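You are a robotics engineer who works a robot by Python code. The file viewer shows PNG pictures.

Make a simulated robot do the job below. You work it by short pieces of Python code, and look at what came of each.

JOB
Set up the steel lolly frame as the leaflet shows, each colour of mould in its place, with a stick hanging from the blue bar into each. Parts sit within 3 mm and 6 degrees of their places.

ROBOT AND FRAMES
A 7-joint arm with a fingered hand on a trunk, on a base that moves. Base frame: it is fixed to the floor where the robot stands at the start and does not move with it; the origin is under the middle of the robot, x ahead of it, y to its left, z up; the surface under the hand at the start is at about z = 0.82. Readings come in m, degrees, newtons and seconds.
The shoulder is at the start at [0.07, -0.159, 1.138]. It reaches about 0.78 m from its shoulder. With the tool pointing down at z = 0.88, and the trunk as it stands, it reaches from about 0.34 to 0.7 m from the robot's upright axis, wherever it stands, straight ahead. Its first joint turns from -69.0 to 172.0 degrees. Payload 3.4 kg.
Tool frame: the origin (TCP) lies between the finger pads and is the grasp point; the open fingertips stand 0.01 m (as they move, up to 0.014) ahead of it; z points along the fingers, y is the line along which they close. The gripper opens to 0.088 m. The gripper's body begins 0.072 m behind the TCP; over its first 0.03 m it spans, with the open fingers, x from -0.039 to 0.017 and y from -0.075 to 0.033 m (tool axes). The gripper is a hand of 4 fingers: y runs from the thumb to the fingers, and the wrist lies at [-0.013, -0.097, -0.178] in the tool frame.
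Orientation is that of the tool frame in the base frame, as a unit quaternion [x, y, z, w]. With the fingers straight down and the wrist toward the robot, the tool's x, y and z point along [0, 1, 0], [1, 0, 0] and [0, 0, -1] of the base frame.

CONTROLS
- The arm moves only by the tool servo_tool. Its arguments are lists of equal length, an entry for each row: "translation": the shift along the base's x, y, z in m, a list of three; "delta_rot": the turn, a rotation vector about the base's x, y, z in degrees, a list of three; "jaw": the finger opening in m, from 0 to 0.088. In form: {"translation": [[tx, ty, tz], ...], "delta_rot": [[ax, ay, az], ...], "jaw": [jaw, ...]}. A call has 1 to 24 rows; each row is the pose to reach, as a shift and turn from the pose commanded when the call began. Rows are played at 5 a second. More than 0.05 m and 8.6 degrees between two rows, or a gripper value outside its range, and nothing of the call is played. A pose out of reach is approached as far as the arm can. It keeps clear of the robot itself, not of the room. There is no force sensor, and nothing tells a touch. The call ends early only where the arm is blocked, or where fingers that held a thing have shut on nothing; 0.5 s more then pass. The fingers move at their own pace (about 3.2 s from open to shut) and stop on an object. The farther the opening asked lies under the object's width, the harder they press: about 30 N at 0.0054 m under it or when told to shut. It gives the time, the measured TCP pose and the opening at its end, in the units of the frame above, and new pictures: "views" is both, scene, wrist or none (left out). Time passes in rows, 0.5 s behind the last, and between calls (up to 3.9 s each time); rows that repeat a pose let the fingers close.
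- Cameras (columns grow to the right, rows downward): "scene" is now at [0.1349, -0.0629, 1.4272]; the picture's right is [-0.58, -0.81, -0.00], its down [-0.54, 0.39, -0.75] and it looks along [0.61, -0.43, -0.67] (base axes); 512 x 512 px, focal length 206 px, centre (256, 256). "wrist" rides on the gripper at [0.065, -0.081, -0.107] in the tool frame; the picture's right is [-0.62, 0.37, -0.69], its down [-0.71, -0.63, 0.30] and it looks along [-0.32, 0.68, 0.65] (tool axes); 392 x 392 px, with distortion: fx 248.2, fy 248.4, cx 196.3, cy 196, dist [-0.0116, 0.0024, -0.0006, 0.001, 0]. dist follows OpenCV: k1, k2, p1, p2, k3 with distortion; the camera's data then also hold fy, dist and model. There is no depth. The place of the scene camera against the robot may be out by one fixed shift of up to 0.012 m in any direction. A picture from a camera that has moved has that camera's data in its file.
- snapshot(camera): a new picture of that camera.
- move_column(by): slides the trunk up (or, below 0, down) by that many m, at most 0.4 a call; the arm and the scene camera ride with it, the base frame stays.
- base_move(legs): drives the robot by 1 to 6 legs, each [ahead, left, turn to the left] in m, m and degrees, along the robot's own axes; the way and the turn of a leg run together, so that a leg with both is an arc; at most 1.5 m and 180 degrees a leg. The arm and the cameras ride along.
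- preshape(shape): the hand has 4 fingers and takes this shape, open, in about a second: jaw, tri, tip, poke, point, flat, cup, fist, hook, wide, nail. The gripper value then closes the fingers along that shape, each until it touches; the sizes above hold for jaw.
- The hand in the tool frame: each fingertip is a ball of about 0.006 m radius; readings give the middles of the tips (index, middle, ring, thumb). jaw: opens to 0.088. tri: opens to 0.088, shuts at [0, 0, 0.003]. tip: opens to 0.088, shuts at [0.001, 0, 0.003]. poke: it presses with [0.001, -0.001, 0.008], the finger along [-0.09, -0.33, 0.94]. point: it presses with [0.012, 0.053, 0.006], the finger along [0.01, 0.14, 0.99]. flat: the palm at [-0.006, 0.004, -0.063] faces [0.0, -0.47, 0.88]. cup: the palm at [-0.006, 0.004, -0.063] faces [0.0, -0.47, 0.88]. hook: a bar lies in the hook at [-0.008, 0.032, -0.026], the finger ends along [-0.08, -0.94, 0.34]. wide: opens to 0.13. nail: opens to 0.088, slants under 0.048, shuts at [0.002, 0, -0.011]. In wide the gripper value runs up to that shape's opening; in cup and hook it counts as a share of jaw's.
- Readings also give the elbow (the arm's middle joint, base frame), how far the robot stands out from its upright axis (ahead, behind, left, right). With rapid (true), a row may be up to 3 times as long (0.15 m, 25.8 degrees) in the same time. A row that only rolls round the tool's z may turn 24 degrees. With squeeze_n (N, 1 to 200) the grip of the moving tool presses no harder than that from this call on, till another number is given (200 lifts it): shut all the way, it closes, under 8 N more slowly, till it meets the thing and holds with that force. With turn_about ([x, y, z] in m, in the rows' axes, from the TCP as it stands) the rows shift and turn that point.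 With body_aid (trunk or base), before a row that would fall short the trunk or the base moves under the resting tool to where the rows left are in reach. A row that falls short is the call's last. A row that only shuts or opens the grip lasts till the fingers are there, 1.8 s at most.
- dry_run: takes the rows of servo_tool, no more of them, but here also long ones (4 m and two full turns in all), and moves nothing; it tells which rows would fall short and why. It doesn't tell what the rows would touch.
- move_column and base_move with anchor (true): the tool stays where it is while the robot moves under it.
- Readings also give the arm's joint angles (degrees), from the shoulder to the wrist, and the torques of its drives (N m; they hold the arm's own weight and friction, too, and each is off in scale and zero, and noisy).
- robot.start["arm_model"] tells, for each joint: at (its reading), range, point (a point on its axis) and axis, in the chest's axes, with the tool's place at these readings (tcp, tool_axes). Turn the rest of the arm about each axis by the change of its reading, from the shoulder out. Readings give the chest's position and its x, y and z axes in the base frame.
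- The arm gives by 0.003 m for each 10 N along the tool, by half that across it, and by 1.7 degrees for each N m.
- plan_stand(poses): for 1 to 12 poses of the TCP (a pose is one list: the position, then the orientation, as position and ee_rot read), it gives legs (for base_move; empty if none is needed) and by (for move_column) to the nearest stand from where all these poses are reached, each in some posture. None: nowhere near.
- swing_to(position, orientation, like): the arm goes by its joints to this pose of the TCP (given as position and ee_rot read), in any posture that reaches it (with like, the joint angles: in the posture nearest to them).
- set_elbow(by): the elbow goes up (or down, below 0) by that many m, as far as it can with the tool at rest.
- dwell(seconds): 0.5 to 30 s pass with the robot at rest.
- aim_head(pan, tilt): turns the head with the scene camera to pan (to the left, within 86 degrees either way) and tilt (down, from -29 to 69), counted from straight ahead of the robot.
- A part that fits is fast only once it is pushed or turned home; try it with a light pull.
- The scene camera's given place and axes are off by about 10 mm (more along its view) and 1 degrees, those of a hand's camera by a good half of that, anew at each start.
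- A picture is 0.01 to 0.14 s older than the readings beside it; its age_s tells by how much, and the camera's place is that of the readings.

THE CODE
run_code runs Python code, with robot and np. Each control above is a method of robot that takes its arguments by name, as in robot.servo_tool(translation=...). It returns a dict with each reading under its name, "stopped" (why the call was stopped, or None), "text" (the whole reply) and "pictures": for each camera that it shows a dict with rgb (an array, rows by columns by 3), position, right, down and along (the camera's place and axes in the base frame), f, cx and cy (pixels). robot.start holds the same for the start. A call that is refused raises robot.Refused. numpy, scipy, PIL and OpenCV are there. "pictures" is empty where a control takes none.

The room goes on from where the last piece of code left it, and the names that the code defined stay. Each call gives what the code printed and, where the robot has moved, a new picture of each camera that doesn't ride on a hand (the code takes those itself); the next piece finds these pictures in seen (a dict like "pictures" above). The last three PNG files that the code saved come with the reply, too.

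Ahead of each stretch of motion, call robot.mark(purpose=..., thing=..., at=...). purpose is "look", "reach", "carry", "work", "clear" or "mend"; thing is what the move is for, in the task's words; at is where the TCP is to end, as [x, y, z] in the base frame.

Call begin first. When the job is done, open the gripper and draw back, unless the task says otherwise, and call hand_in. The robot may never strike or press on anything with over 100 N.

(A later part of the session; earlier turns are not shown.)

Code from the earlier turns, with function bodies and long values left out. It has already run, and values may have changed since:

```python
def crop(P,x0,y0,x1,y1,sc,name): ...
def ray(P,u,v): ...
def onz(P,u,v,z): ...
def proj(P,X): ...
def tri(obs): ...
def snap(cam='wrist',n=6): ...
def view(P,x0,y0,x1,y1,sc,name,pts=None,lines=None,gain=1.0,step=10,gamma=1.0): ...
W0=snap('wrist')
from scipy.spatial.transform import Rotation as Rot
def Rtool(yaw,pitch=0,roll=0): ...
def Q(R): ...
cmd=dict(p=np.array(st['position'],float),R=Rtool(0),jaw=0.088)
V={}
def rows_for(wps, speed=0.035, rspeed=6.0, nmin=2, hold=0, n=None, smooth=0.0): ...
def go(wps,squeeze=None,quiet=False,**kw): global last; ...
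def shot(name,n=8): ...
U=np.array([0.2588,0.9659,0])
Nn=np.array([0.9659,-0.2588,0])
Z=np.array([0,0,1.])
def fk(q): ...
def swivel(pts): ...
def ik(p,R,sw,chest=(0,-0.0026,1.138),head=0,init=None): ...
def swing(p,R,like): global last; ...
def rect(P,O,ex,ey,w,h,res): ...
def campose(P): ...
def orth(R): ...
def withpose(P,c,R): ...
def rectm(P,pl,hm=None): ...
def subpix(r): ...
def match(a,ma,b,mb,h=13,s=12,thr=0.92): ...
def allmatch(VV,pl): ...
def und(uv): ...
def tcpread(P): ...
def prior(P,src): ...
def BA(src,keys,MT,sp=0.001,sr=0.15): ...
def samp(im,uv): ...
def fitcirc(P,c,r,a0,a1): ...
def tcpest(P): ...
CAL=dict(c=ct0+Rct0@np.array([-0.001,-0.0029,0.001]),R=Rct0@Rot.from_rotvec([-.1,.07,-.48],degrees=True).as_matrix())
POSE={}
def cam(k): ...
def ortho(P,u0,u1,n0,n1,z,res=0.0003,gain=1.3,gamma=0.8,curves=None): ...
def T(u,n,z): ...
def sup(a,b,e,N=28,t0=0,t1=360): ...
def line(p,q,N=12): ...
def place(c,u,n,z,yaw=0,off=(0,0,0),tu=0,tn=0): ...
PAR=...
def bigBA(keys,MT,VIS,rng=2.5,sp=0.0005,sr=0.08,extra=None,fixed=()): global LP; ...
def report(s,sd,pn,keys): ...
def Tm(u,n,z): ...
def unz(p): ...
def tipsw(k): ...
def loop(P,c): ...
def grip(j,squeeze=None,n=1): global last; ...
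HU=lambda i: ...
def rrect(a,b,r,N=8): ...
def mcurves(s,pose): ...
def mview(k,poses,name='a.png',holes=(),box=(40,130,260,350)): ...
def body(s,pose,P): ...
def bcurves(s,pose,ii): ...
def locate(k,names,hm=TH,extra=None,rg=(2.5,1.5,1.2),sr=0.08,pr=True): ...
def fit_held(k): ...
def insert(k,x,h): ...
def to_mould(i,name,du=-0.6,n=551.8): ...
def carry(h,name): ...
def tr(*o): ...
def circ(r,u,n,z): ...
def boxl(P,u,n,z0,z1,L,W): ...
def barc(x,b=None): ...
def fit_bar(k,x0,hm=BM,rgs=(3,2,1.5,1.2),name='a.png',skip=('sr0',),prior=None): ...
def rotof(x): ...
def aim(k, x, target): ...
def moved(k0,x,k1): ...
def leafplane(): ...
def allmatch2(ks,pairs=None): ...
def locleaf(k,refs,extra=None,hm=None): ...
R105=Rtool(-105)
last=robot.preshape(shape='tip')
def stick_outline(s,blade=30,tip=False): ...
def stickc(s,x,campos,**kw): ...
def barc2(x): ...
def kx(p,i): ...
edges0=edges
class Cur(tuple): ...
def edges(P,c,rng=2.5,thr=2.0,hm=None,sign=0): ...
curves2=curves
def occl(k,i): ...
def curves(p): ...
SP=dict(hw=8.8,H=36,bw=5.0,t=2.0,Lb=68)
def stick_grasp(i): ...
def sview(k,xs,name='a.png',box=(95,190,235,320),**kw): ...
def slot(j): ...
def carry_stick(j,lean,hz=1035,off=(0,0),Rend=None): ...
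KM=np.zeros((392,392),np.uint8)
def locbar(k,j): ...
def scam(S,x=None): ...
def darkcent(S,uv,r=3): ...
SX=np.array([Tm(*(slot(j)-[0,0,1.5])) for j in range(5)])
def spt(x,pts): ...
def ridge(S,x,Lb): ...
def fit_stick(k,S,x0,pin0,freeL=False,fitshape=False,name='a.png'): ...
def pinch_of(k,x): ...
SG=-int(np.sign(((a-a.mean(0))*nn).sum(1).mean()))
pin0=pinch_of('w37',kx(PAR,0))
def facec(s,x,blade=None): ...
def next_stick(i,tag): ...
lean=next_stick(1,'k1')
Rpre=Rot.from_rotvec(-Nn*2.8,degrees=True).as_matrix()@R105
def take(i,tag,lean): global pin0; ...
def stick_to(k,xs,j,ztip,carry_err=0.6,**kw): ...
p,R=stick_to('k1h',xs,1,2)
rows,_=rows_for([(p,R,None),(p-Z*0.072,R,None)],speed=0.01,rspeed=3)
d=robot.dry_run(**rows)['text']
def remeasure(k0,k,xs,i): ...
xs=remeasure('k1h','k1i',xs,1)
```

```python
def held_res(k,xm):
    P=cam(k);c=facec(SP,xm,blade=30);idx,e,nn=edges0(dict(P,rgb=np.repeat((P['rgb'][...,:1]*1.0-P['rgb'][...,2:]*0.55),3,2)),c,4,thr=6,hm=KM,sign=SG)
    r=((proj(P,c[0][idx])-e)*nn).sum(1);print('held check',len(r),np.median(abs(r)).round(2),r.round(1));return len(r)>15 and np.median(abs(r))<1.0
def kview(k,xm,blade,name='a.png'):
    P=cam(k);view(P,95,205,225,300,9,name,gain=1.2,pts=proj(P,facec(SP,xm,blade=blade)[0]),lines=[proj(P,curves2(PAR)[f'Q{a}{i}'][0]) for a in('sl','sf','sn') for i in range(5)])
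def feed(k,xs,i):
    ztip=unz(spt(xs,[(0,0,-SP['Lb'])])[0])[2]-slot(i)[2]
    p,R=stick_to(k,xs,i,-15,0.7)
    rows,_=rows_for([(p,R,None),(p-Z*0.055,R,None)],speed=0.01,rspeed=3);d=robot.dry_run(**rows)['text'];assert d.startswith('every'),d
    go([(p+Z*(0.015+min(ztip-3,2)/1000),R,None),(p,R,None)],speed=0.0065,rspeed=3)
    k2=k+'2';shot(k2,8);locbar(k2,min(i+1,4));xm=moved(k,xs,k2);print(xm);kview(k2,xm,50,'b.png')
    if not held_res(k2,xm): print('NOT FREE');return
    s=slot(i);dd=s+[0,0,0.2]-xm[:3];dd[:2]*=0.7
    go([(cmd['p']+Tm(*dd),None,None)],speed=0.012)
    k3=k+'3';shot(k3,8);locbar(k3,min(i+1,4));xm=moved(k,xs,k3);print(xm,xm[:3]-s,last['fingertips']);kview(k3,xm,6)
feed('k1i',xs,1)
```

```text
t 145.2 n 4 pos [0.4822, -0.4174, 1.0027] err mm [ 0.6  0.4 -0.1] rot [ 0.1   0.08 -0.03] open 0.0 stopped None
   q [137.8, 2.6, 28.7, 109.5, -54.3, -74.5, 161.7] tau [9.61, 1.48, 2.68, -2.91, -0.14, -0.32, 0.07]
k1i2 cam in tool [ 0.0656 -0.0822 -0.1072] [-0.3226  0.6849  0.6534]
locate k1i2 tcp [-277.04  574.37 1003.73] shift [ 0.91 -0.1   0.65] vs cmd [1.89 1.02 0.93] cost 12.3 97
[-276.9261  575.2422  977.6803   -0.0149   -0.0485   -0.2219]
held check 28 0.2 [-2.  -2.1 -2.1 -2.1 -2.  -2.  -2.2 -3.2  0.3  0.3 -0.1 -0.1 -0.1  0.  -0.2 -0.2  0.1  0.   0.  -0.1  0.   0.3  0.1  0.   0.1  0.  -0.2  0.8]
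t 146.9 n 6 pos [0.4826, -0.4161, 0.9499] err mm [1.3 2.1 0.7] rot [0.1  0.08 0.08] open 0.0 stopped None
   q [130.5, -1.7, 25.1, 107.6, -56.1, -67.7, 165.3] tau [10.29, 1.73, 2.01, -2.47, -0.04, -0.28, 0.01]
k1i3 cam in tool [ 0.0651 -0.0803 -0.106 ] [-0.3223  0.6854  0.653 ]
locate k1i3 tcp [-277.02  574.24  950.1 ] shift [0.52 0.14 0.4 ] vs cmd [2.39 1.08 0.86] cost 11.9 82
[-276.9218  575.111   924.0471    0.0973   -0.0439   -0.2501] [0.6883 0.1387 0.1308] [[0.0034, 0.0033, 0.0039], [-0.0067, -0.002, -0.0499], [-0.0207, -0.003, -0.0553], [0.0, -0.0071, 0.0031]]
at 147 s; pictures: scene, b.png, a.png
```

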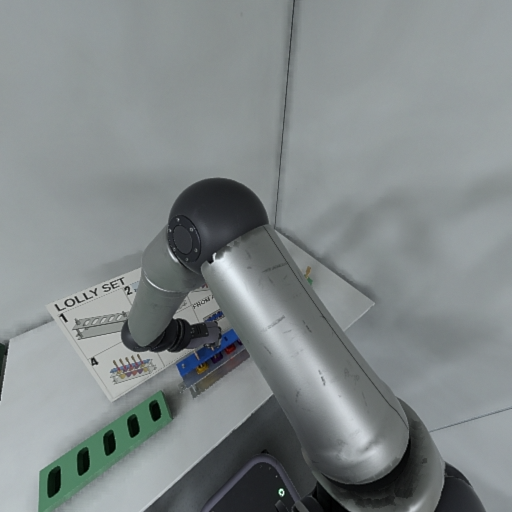

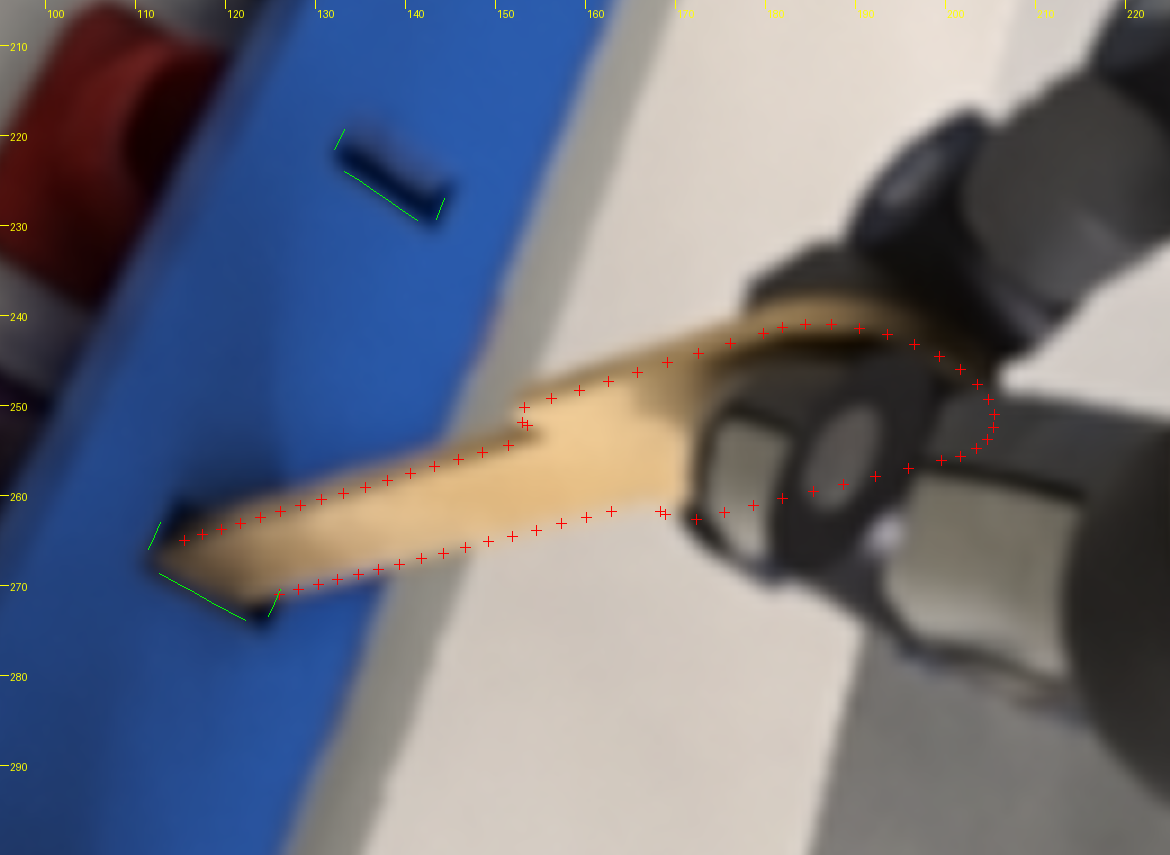

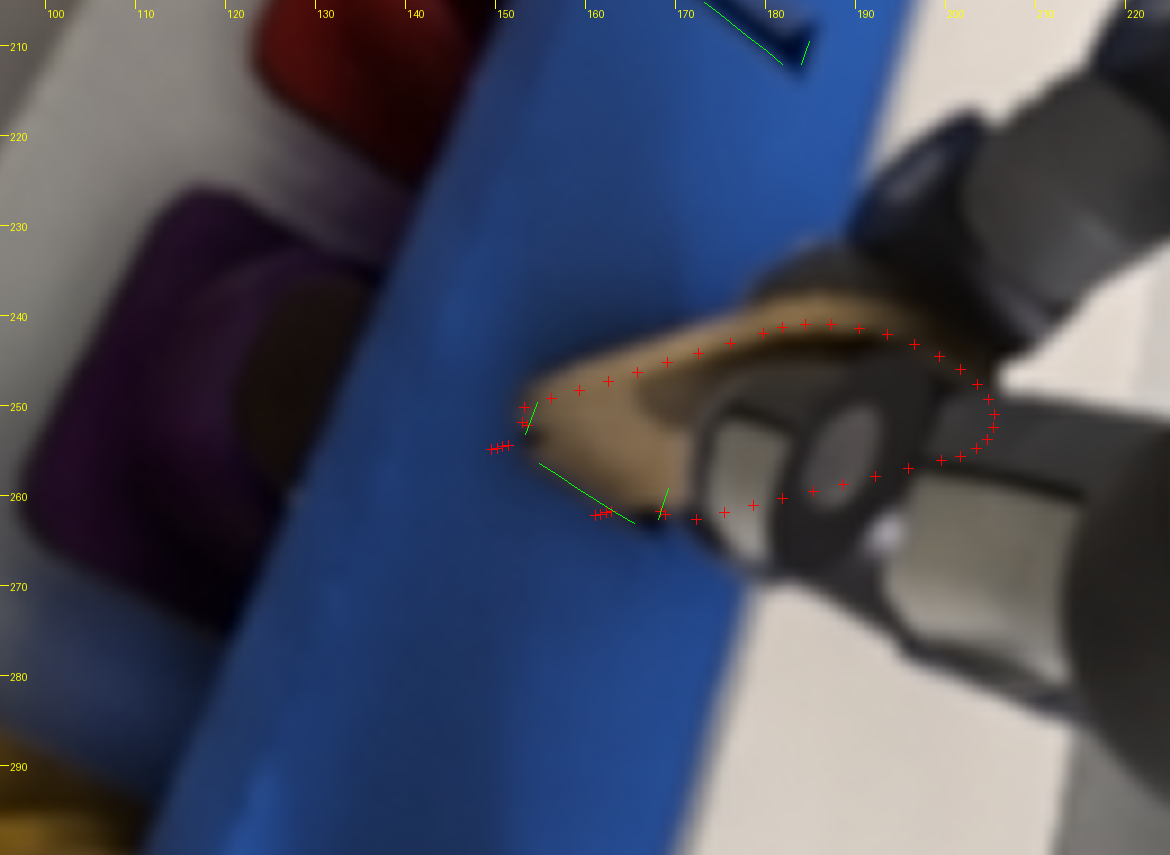

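```python
def stick_grasp(i):
    lean=np.clip(PAR[f'ka{i}'],-2.5,2.5);R=Rot.from_rotvec(U*lean,degrees=True).as_matrix()@R105
    return np.array([-550.2-40*i,PAR[f'kn{i}']+np.radians(lean)*26.3-0.5,921.7]),R,lean
def next_stick(i,tag):
    a=unz(cmd['p'])
    robot.mark(purpose='clear',thing='stick',at=Tm(a[0],a[1],990).tolist())
    grip(0.016)
    shot(tag+'r',6);s=slot(i-1);sview(tag+'r',[np.r_[s,0,0,0]],name='b.png',box=(110,200,230,300),blade=5)
    assert last['opening']>0.011
    g,R,lean=stick_grasp(i)
    robot.mark(purpose='reach',thing='stick',at=Tm(*g).tolist())
    wps=[(Tm(a[0],a[1],998),None,0.016),(Tm(g[0]+30,g[1]-4,985),R,0.02),(Tm(g[0],g[1],968),R,0.02),(Tm(*g),R,0.02)]
    rows,_=rows_for(wps,speed=0.028,smooth=0.6);d=robot.dry_run(**rows)['text'];assert d.startswith('every'),d
    go(wps,speed=0.028,smooth=0.6)
    shot(tag);print(unz(tcpest(V[tag])[0]),g,last['fingertips'])
    sview(tag,[kx(PAR,m) for m in range(i,min(i+2,5))],box=(95,160,245,300))
    return lean
PAR.update(ka2=2.5,kb2=0,ka3=2.5,kb3=0,ky3=2,kn3=637.6,ku3=-669.2)
lean=next_stick(2,'k2')
```

```text
t 148.6 unz [-277.2  574.1  949.9] open 0.0172 stopped None [[0.0007, 0.0136, 0.0034], [-0.0072, -0.0032, -0.0421], [-0.0209, -0.0061, -0.0468], [0.0, -0.0146, 0.0017]] [10.57, 2.21, 2.24, -2.29, -0.12, -0.37, 0.02]
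k2r cam in tool [ 0.065  -0.0803 -0.106 ] [-0.3213  0.6856  0.6533]
t 153.5 n 22 pos [0.4538, -0.7743, 0.9221] err mm [ 0.5 -0.4  0.4] rot [ 0.23 -0.1  -0.18] open 0.0189 stopped None
   q [125.1, 36.6, -2.5, 81.9, -80.4, -49.0, 117.1] tau [10.35, -3.46, 2.71, -3.57, -0.32, -0.24, 0.09]
k2 cam in tool [ 0.0654 -0.0815 -0.1063] [-0.3254  0.6847  0.6521]
[-630.2724  639.1237  922.0615] [-630.2     638.1743  921.7   ] [[0.0011, 0.0149, 0.0026], [-0.0072, -0.0036, -0.0394], [-0.0209, -0.0061, -0.0468], [-0.001, -0.016, 0.0018]]
at 154 s; pictures: scene, b.png, a.png
```

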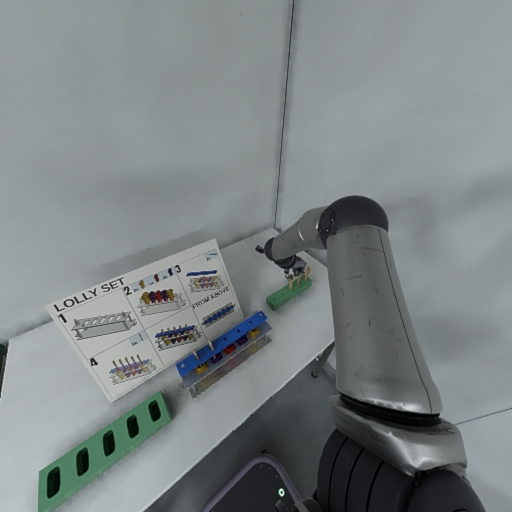

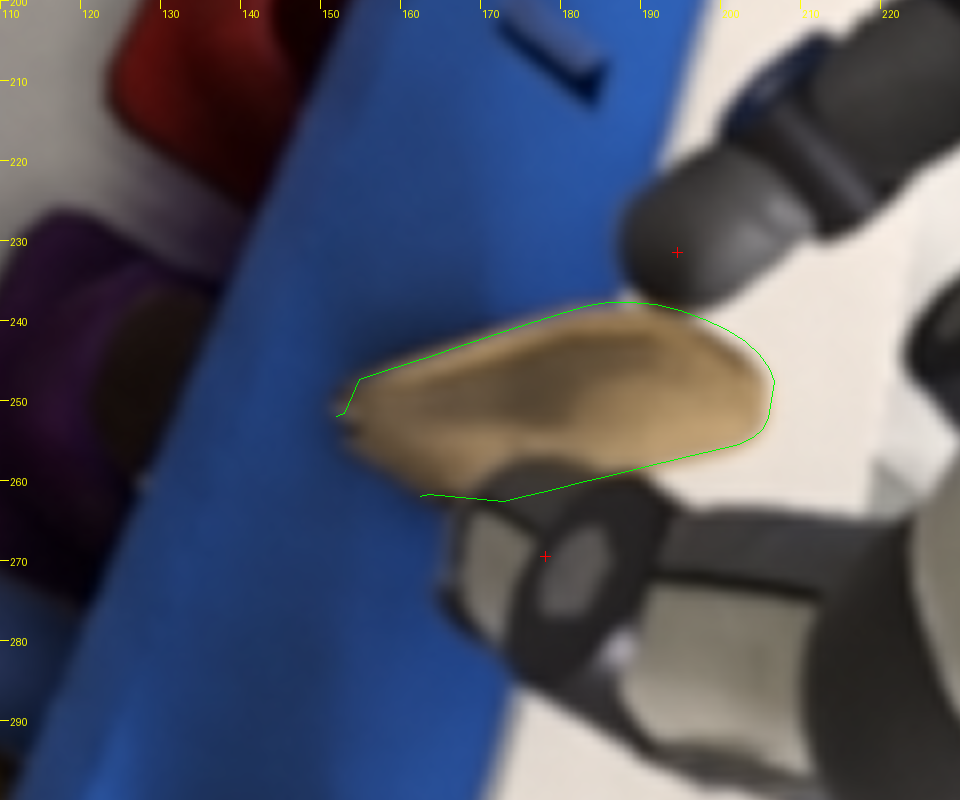

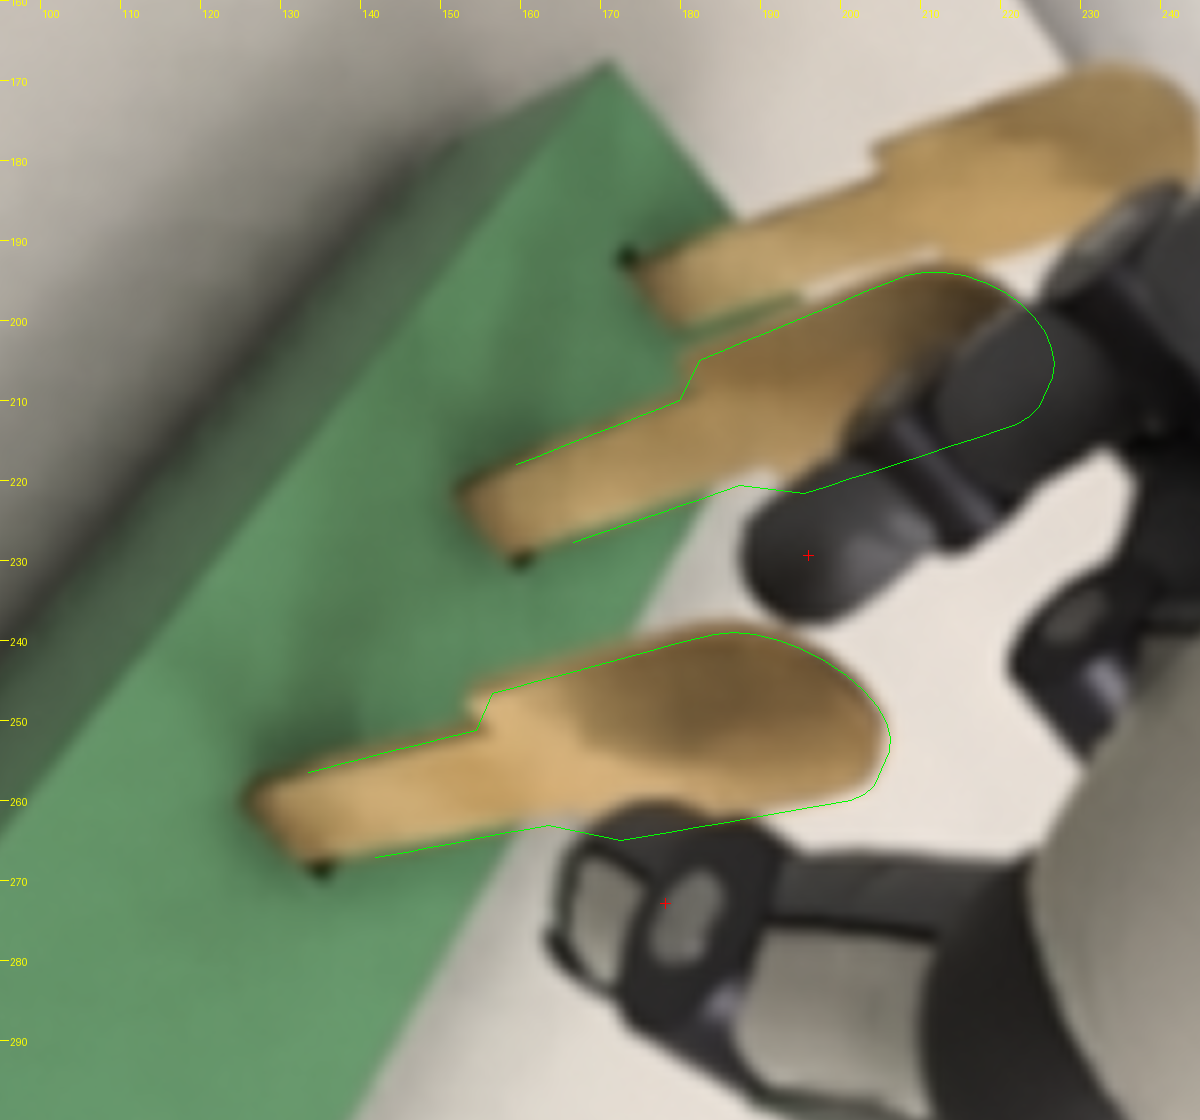

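```python
xs=take(2,'k2',lean)
```

```text
t 155.0 unz [-630.5  638.6  922.1] open 0.0002 stopped None [[0.0024, 0.0036, 0.0047], [-0.0074, -0.0033, -0.0422], [-0.0209, -0.0058, -0.0489], [-0.0002, -0.0068, 0.0024]] [10.66, -4.14, 2.29, -3.28, -0.23, -0.15, 0.04]
k2g cam in tool [ 0.0653 -0.0815 -0.1062] [-0.3251  0.6848  0.6521]
pin0 [ 0.      1.4647 22.8311]
t 159.7 n 21 pos [0.472, -0.4564, 1.0295] err mm [0.1 1.2 2.5] rot [ 0.14 -0.04 -0.17] open 0.0002 stopped None
   q [146.8, 5.6, 22.7, 117.7, -60.4, -68.0, 151.1] tau [8.69, 0.81, 2.34, -2.53, -0.18, -0.26, 0.09]
k2h cam in tool [ 0.0656 -0.0805 -0.1032] [-0.3225  0.684   0.6543]
locate k2h tcp [-318.09  574.48 1028.6 ] shift [ 0.94 -0.13  0.68] vs cmd [1.8  0.19 1.6 ] cost 13.2 87
k2h stick [-316.16  574.71 1002.52   -0.54    1.3     4.76   68.89    8.31    5.08] sd [0.35 0.28 0.47 0.95 0.23 0.3  0.31 0.05 0.06] 
  tip [-310.42  573.13  933.89] pinch [ 1.34  0.32 23.09] cost 29.5 62 scene res [0.29 0.21 0.19 0.2  0.2  0.22 0.23 0.25 0.2  0.19 0.19 0.25 0.34 0.51]
tip-slot [ 9.1891 -1.9847  9.9695] [[0.001, 0.0031, 0.0038], [-0.0067, -0.0021, -0.0486], [-0.021, -0.0042, -0.0552], [0.0011, -0.0071, 0.002]]
at 160 s; pictures: scene, a.png, b.png
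```

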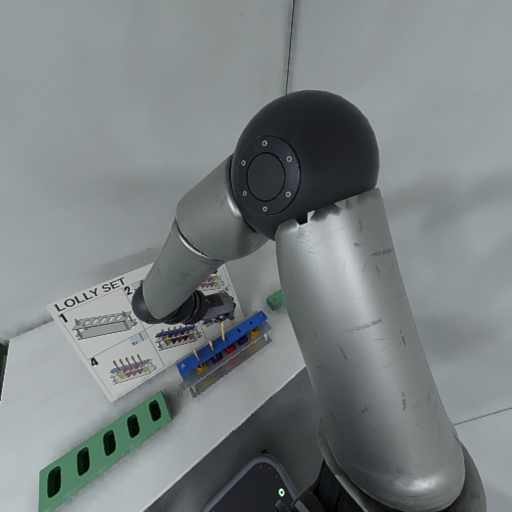

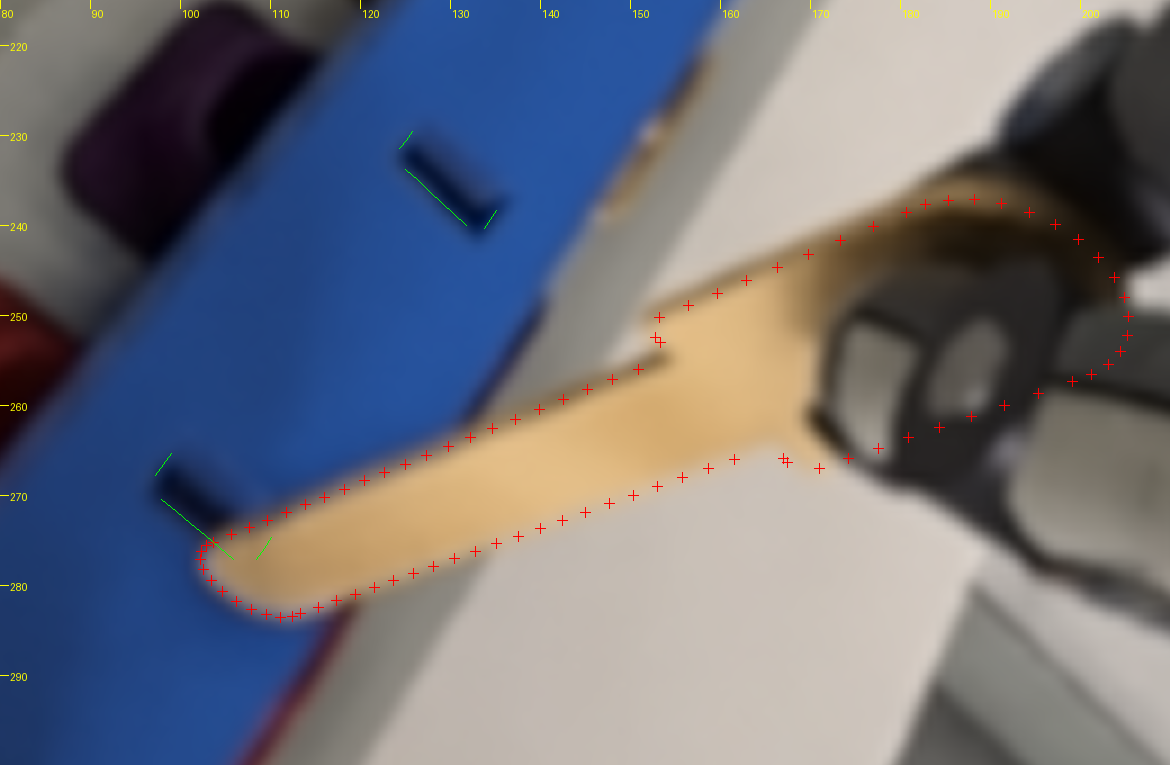

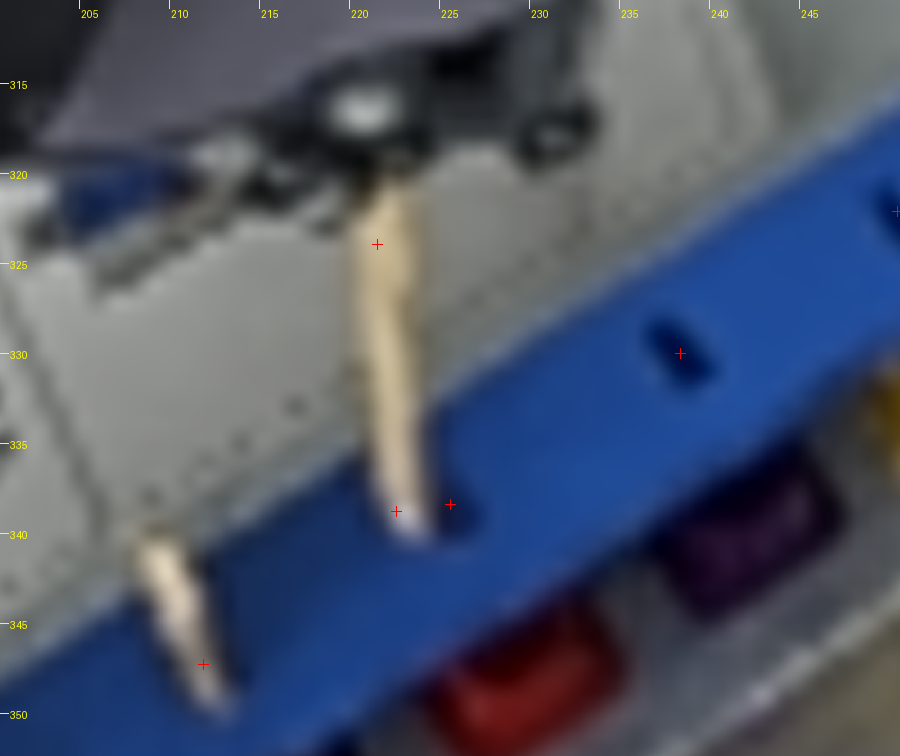

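```python
def align(k,xs,i):
    p,R=stick_to(k,xs,i,2.5)
    rows,_=rows_for([(p,R,None),(p-Z*0.072,R,None)],speed=0.01,rspeed=3);d=robot.dry_run(**rows)['text'];assert d.startswith('every'),d
    go([(p,R,None)],speed=0.005,rspeed=2.5)
    return remeasure(k,k[:-1]+'i',xs,i)
xs=align('k2h',xs,2)
Pt=withpose(W0,CAL['c'],CAL['R'])
for nm,(u,v) in dict(ip=(180,274),ipback=(183,290),mcp=(215,285)).items():
    o,d=ray(Pt,u,v);print(nm,[(o+d*(xx-o[0])/d[0]).round(4) for xx in (0.0,0.004,0.008)])
```

```text
t 160.6 n 3 pos [0.4714, -0.458, 1.0191] err mm [ 0.1  0.5 -0.9] rot [ 0.31 -0.19 -0.24] open 0.0002 stopped None
   q [145.3, 0.9, 22.4, 117.8, -61.7, -68.2, 155.0] tau [8.69, 1.56, 1.68, -3.08, -0.21, -0.45, 0.11]
k2i cam in tool [ 0.0655 -0.0816 -0.1071] [-0.3246  0.6852  0.6519]
locate k2i tcp [-319.49  574.47 1020.61] shift [0.61 0.13 1.12] vs cmd [1.37 0.57 0.58] cost 13.2 86
k2i stick [-319.67  575.37  994.68    2.71    0.06    0.53   68.85    8.28    5.55] sd [0.35 0.26 0.4  1.5  0.26 0.3  0.3  0.05 0.13] 
  tip [-319.02  575.25  925.83] pinch [ 1.48  0.29 22.88] cost 29.5 56 scene res [0.2  0.2  0.11 0.12 0.06 0.06 0.01 0.02 0.02 0.1  0.18 0.26 0.27 0.27]
tip-slot [0.5935 0.1321 1.9171] [[0.001, 0.0031, 0.0038], [-0.0067, -0.0021, -0.0486], [-0.021, -0.0042, -0.0552], [0.0011, -0.0071, 0.002]]
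ip [array([ 0.    , -0.0178, -0.0019]), array([ 0.004 , -0.0214, -0.0081]), array([ 0.008 , -0.025 , -0.0142])]
ipback [array([ 0.    , -0.0278, -0.0104]), array([ 0.004 , -0.0307, -0.0161]), array([ 0.008 , -0.0337, -0.0217])]
mcp [array([ 0.    , -0.0264, -0.0302]), array([ 0.004 , -0.0295, -0.0347]), array([ 0.008 , -0.0326, -0.0392])]
at 161 s; pictures: scene, a.png
```

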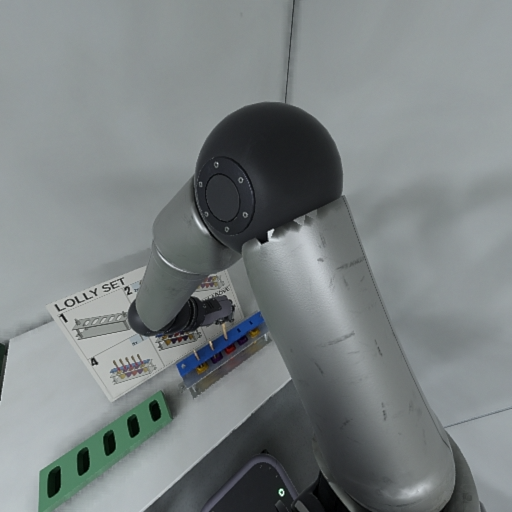

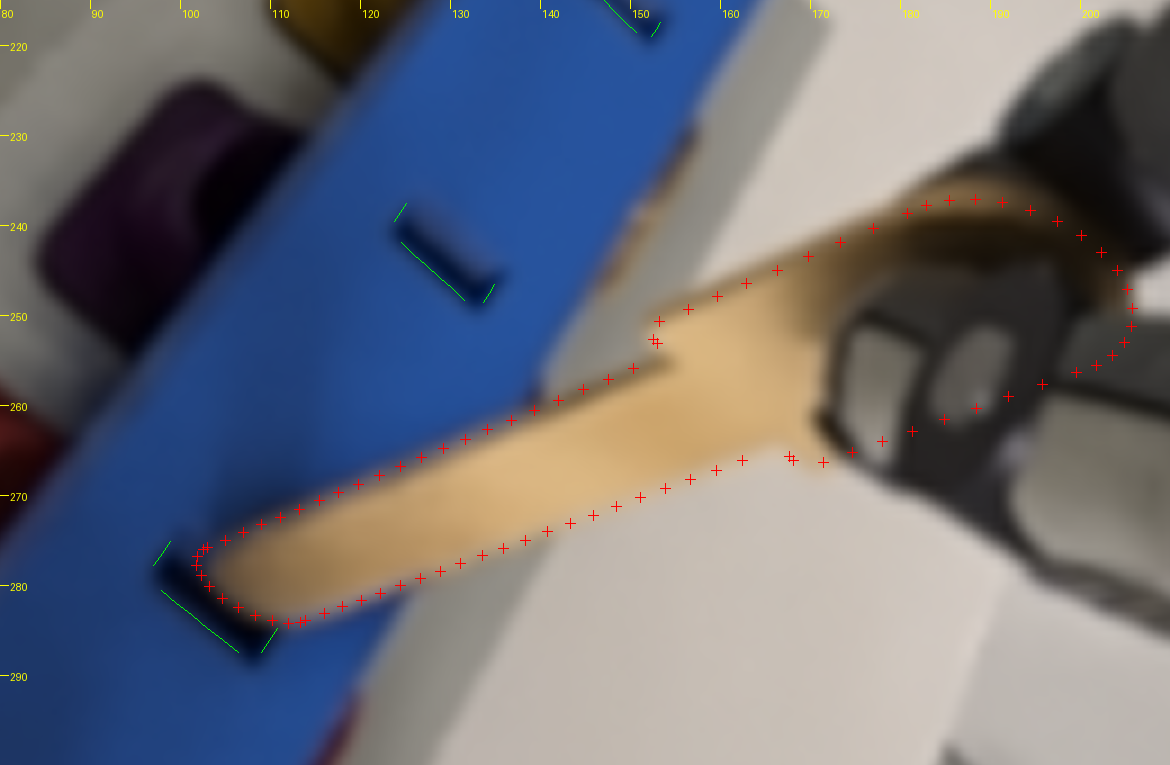

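```python
xs[3]=0.3
feed('k2i',xs,2)
```

```text
t 162.0 n 4 pos [0.4716, -0.4565, 1.0034] err mm [0.5 1.5 0.4] rot [ 0.14 -0.18  0.16] open 0.0002 stopped None
   q [142.6, -1.1, 21.6, 117.4, -62.5, -66.4, 157.4] tau [8.77, 1.37, 1.54, -2.46, -0.22, -0.3, 0.08]
k2i2 cam in tool [ 0.0644 -0.0802 -0.1061] [-0.3258  0.6844  0.6522]
locate k2i2 tcp [-319.09  574.09 1003.86] shift [0.23 0.52 0.5 ] vs cmd [1.35 0.51 0.89] cost 10.6 64
[-319.5495  575.0046  977.9314    0.3524   -0.0312   -0.1326]
held check 30 0.5 [-0.6 -0.6 -0.7 -0.6 -0.4 -0.8  0.4  0.3  0.   0.8 -2.   0.3  0.3  0.3 -2.9  0.4 -0.6 -0.4 -0.5 -0.7 -0.2 -0.5 -0.4 -0.6 -0.5 -0.2 -1.  -1.1 -0.2  0.3]
t 163.7 n 6 pos [0.4705, -0.457, 0.9497] err mm [-0.7  1.1  0.5] rot [ 0.03 -0.16  0.16] open 0.0002 stopped None
   q [133.5, -4.7, 19.1, 114.9, -66.0, -61.6, 163.8] tau [9.98, 1.53, 1.6, -1.76, -0.1, -0.23, 0.09]
k2i3 cam in tool [ 0.0662 -0.082  -0.1064] [-0.326   0.6836  0.653 ]
locate k2i3 tcp [-319.13  574.13  949.85] shift [0.02 0.62 0.17] vs cmd [1.36 0.47 0.69] cost 11.5 63
[-319.6158  575.028   923.9218    0.351    -0.0024   -0.204 ] [-0.0056 -0.089   0.0055] [[0.001, 0.0031, 0.0038], [-0.0067, -0.0021, -0.0486], [-0.021, -0.0042, -0.0552], [0.0, -0.0065, 0.0014]]
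at 164 s; pictures: scene, b.png, a.png
```

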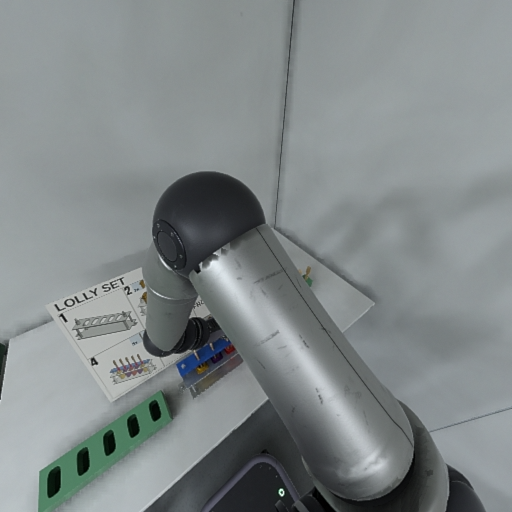

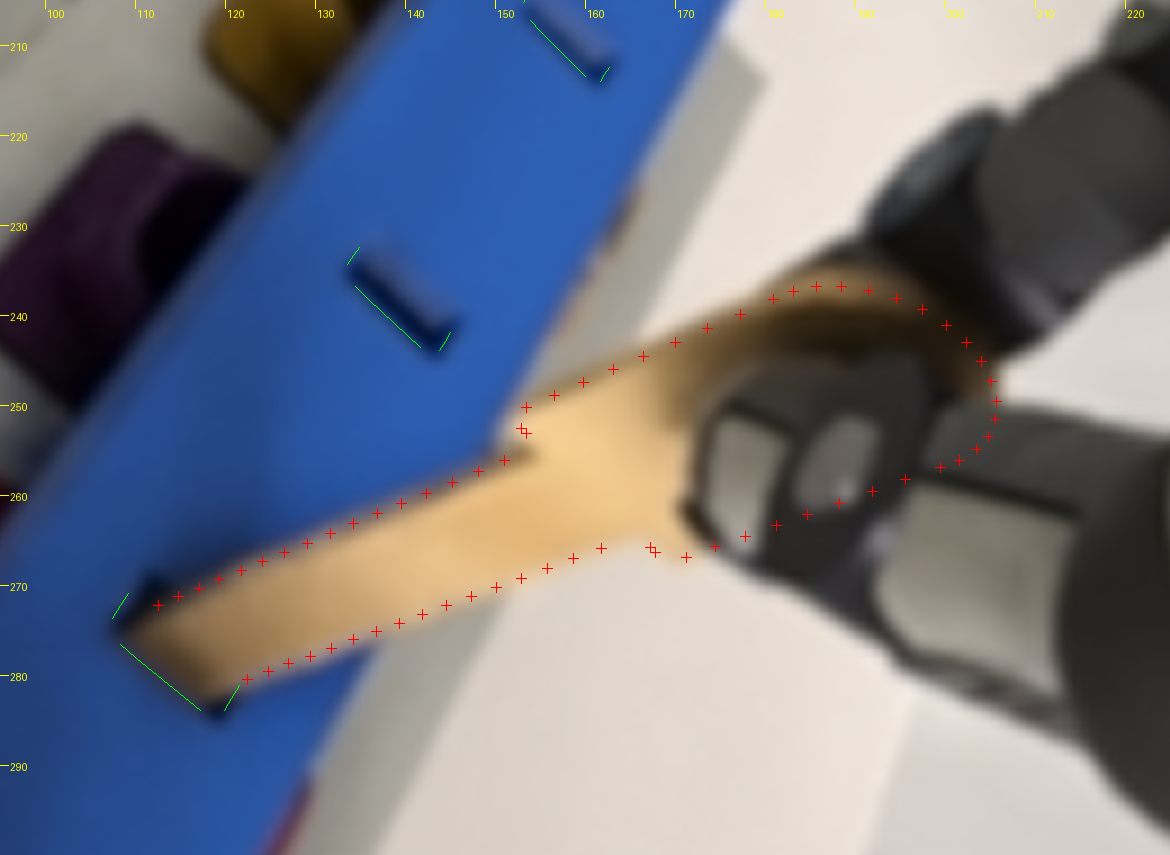

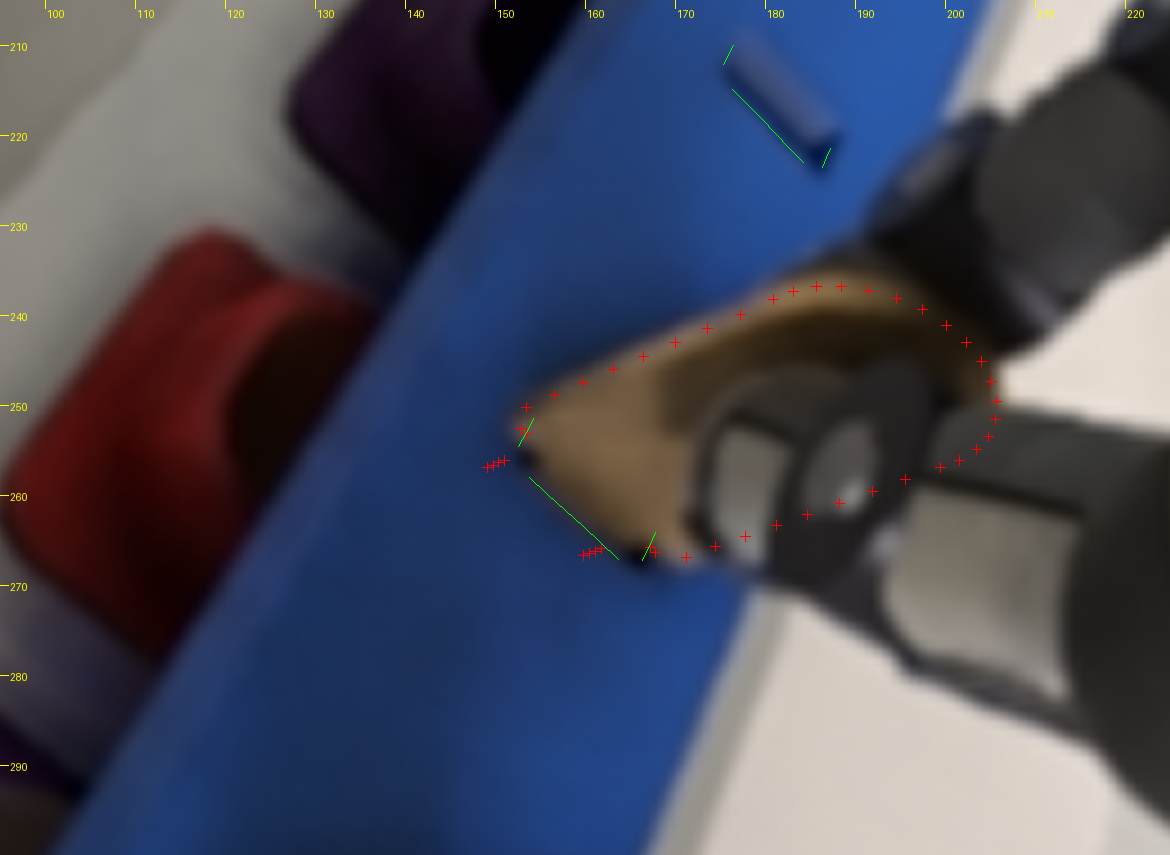

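```python
PAR.update(ka4=-2.5,ky4=0,kb4=0,ku4=-709.3,kn4=632.8)
lean=next_stick(3,'k3')
```

```text
t 165.0 unz [-319.3  572.3  949.5] open 0.0154 stopped None [[0.0002, 0.0142, 0.0033], [-0.0064, -0.0038, -0.0413], [-0.0208, -0.0069, -0.0484], [-0.0002, -0.0132, 0.0017]] [9.92, 2.22, 1.62, -2.1, -0.12, -0.42, 0.02]
k3r cam in tool [ 0.0662 -0.0821 -0.1063] [-0.3255  0.6844  0.6524]
t 170.0 n 22 pos [0.4428, -0.8124, 0.9206] err mm [-0.2  0.1 -1.1] rot [-0.06  0.28  0.17] open 0.019 stopped None
   q [122.3, 38.7, -4.0, 74.7, -77.1, -46.6, 109.7] tau [10.29, -4.27, 2.13, -3.68, -0.33, -0.02, 0.09]
k3 cam in tool [ 0.0657 -0.0823 -0.1079] [-0.3226  0.6841  0.6543]
[-669.4605  638.6387  921.2714] [-670.2     638.2476  921.7   ] [[-0.0003, 0.0149, 0.0033], [-0.0064, -0.0029, -0.04], [-0.021, -0.0061, -0.0462], [0.0002, -0.0161, 0.0016]]
at 170 s; pictures: scene, b.png, a.png
```

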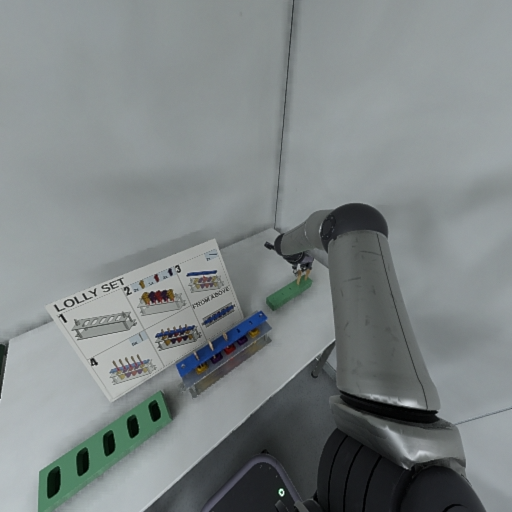

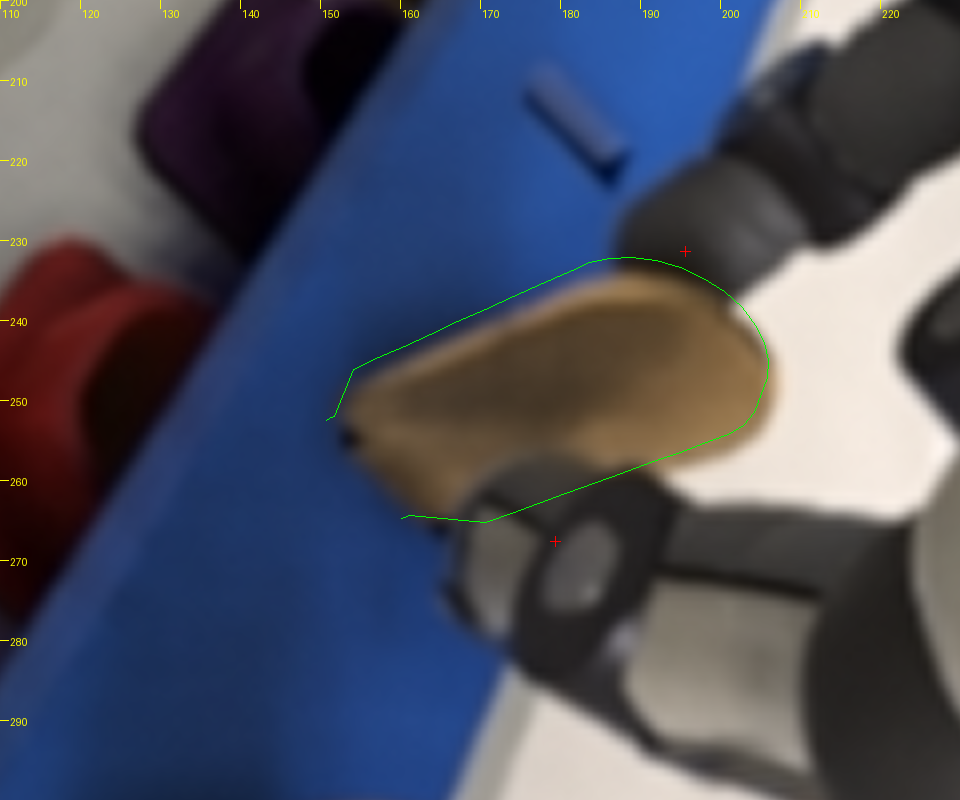

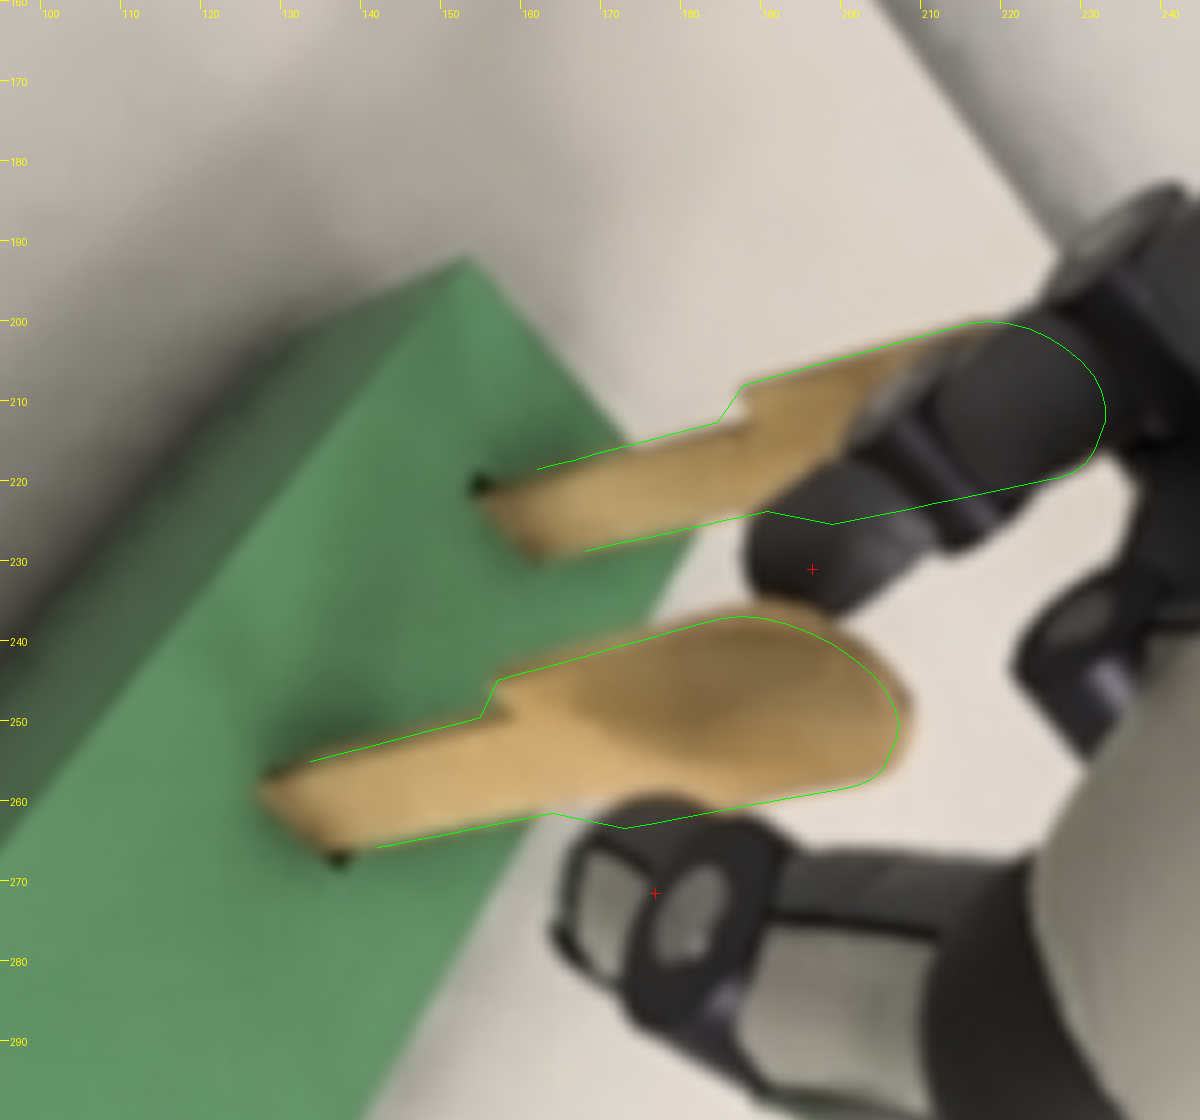

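```python
xs=take(3,'k3',lean)
```

```text
t 171.6 unz [-670.2  637.8  920.6] open 0.0003 stopped None [[0.0005, 0.0029, 0.0026], [-0.0079, -0.0034, -0.0453], [-0.0203, -0.0044, -0.0499], [0.0003, -0.0073, 0.0022]] [10.55, -4.36, 2.2, -3.58, -0.25, -0.08, 0.03]
k3g cam in tool [ 0.0656 -0.0822 -0.1079] [-0.3227  0.6841  0.6542]
pin0 [ 0.      0.1942 23.1596]
t 176.4 n 21 pos [0.4602, -0.4987, 1.0279] err mm [-1.  -0.5  0.9] rot [-0.06  0.22  0.16] open 0.0 stopped None
   q [149.7, 6.4, 14.8, 120.0, -62.3, -62.6, 146.7] tau [8.5, 0.04, 2.09, -2.8, -0.18, -0.23, 0.09]
k3h cam in tool [ 0.0662 -0.0808 -0.1073] [-0.3266  0.6826  0.6537]
locate k3h tcp [-360.58  574.54 1028.27] shift [ 2.08  0.19 -0.07] vs cmd [1.31 0.11 1.27] cost 15.7 69
k3h stick [-359.16  573.89 1002.43    4.8     0.77    1.15   68.9     8.32    5.02] sd [0.3  0.26 0.43 0.91 0.27 0.24 0.32 0.05 0.06] 
  tip [-357.79  572.88  933.55] pinch [ 0.53  0.78 23.36] cost 23.0 52 scene res [0.52 0.4  0.31 0.3  0.22 0.23 0.16 0.17 0.1  0.1  0.18 0.24 0.23 0.31]
tip-slot [ 3.822  -2.3851  9.6334] [[0.0005, 0.0029, 0.0026], [-0.0067, -0.002, -0.0499], [-0.0204, -0.0044, -0.0555], [0.0003, -0.0073, 0.0022]]
at 176 s; pictures: scene, a.png, b.png
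```

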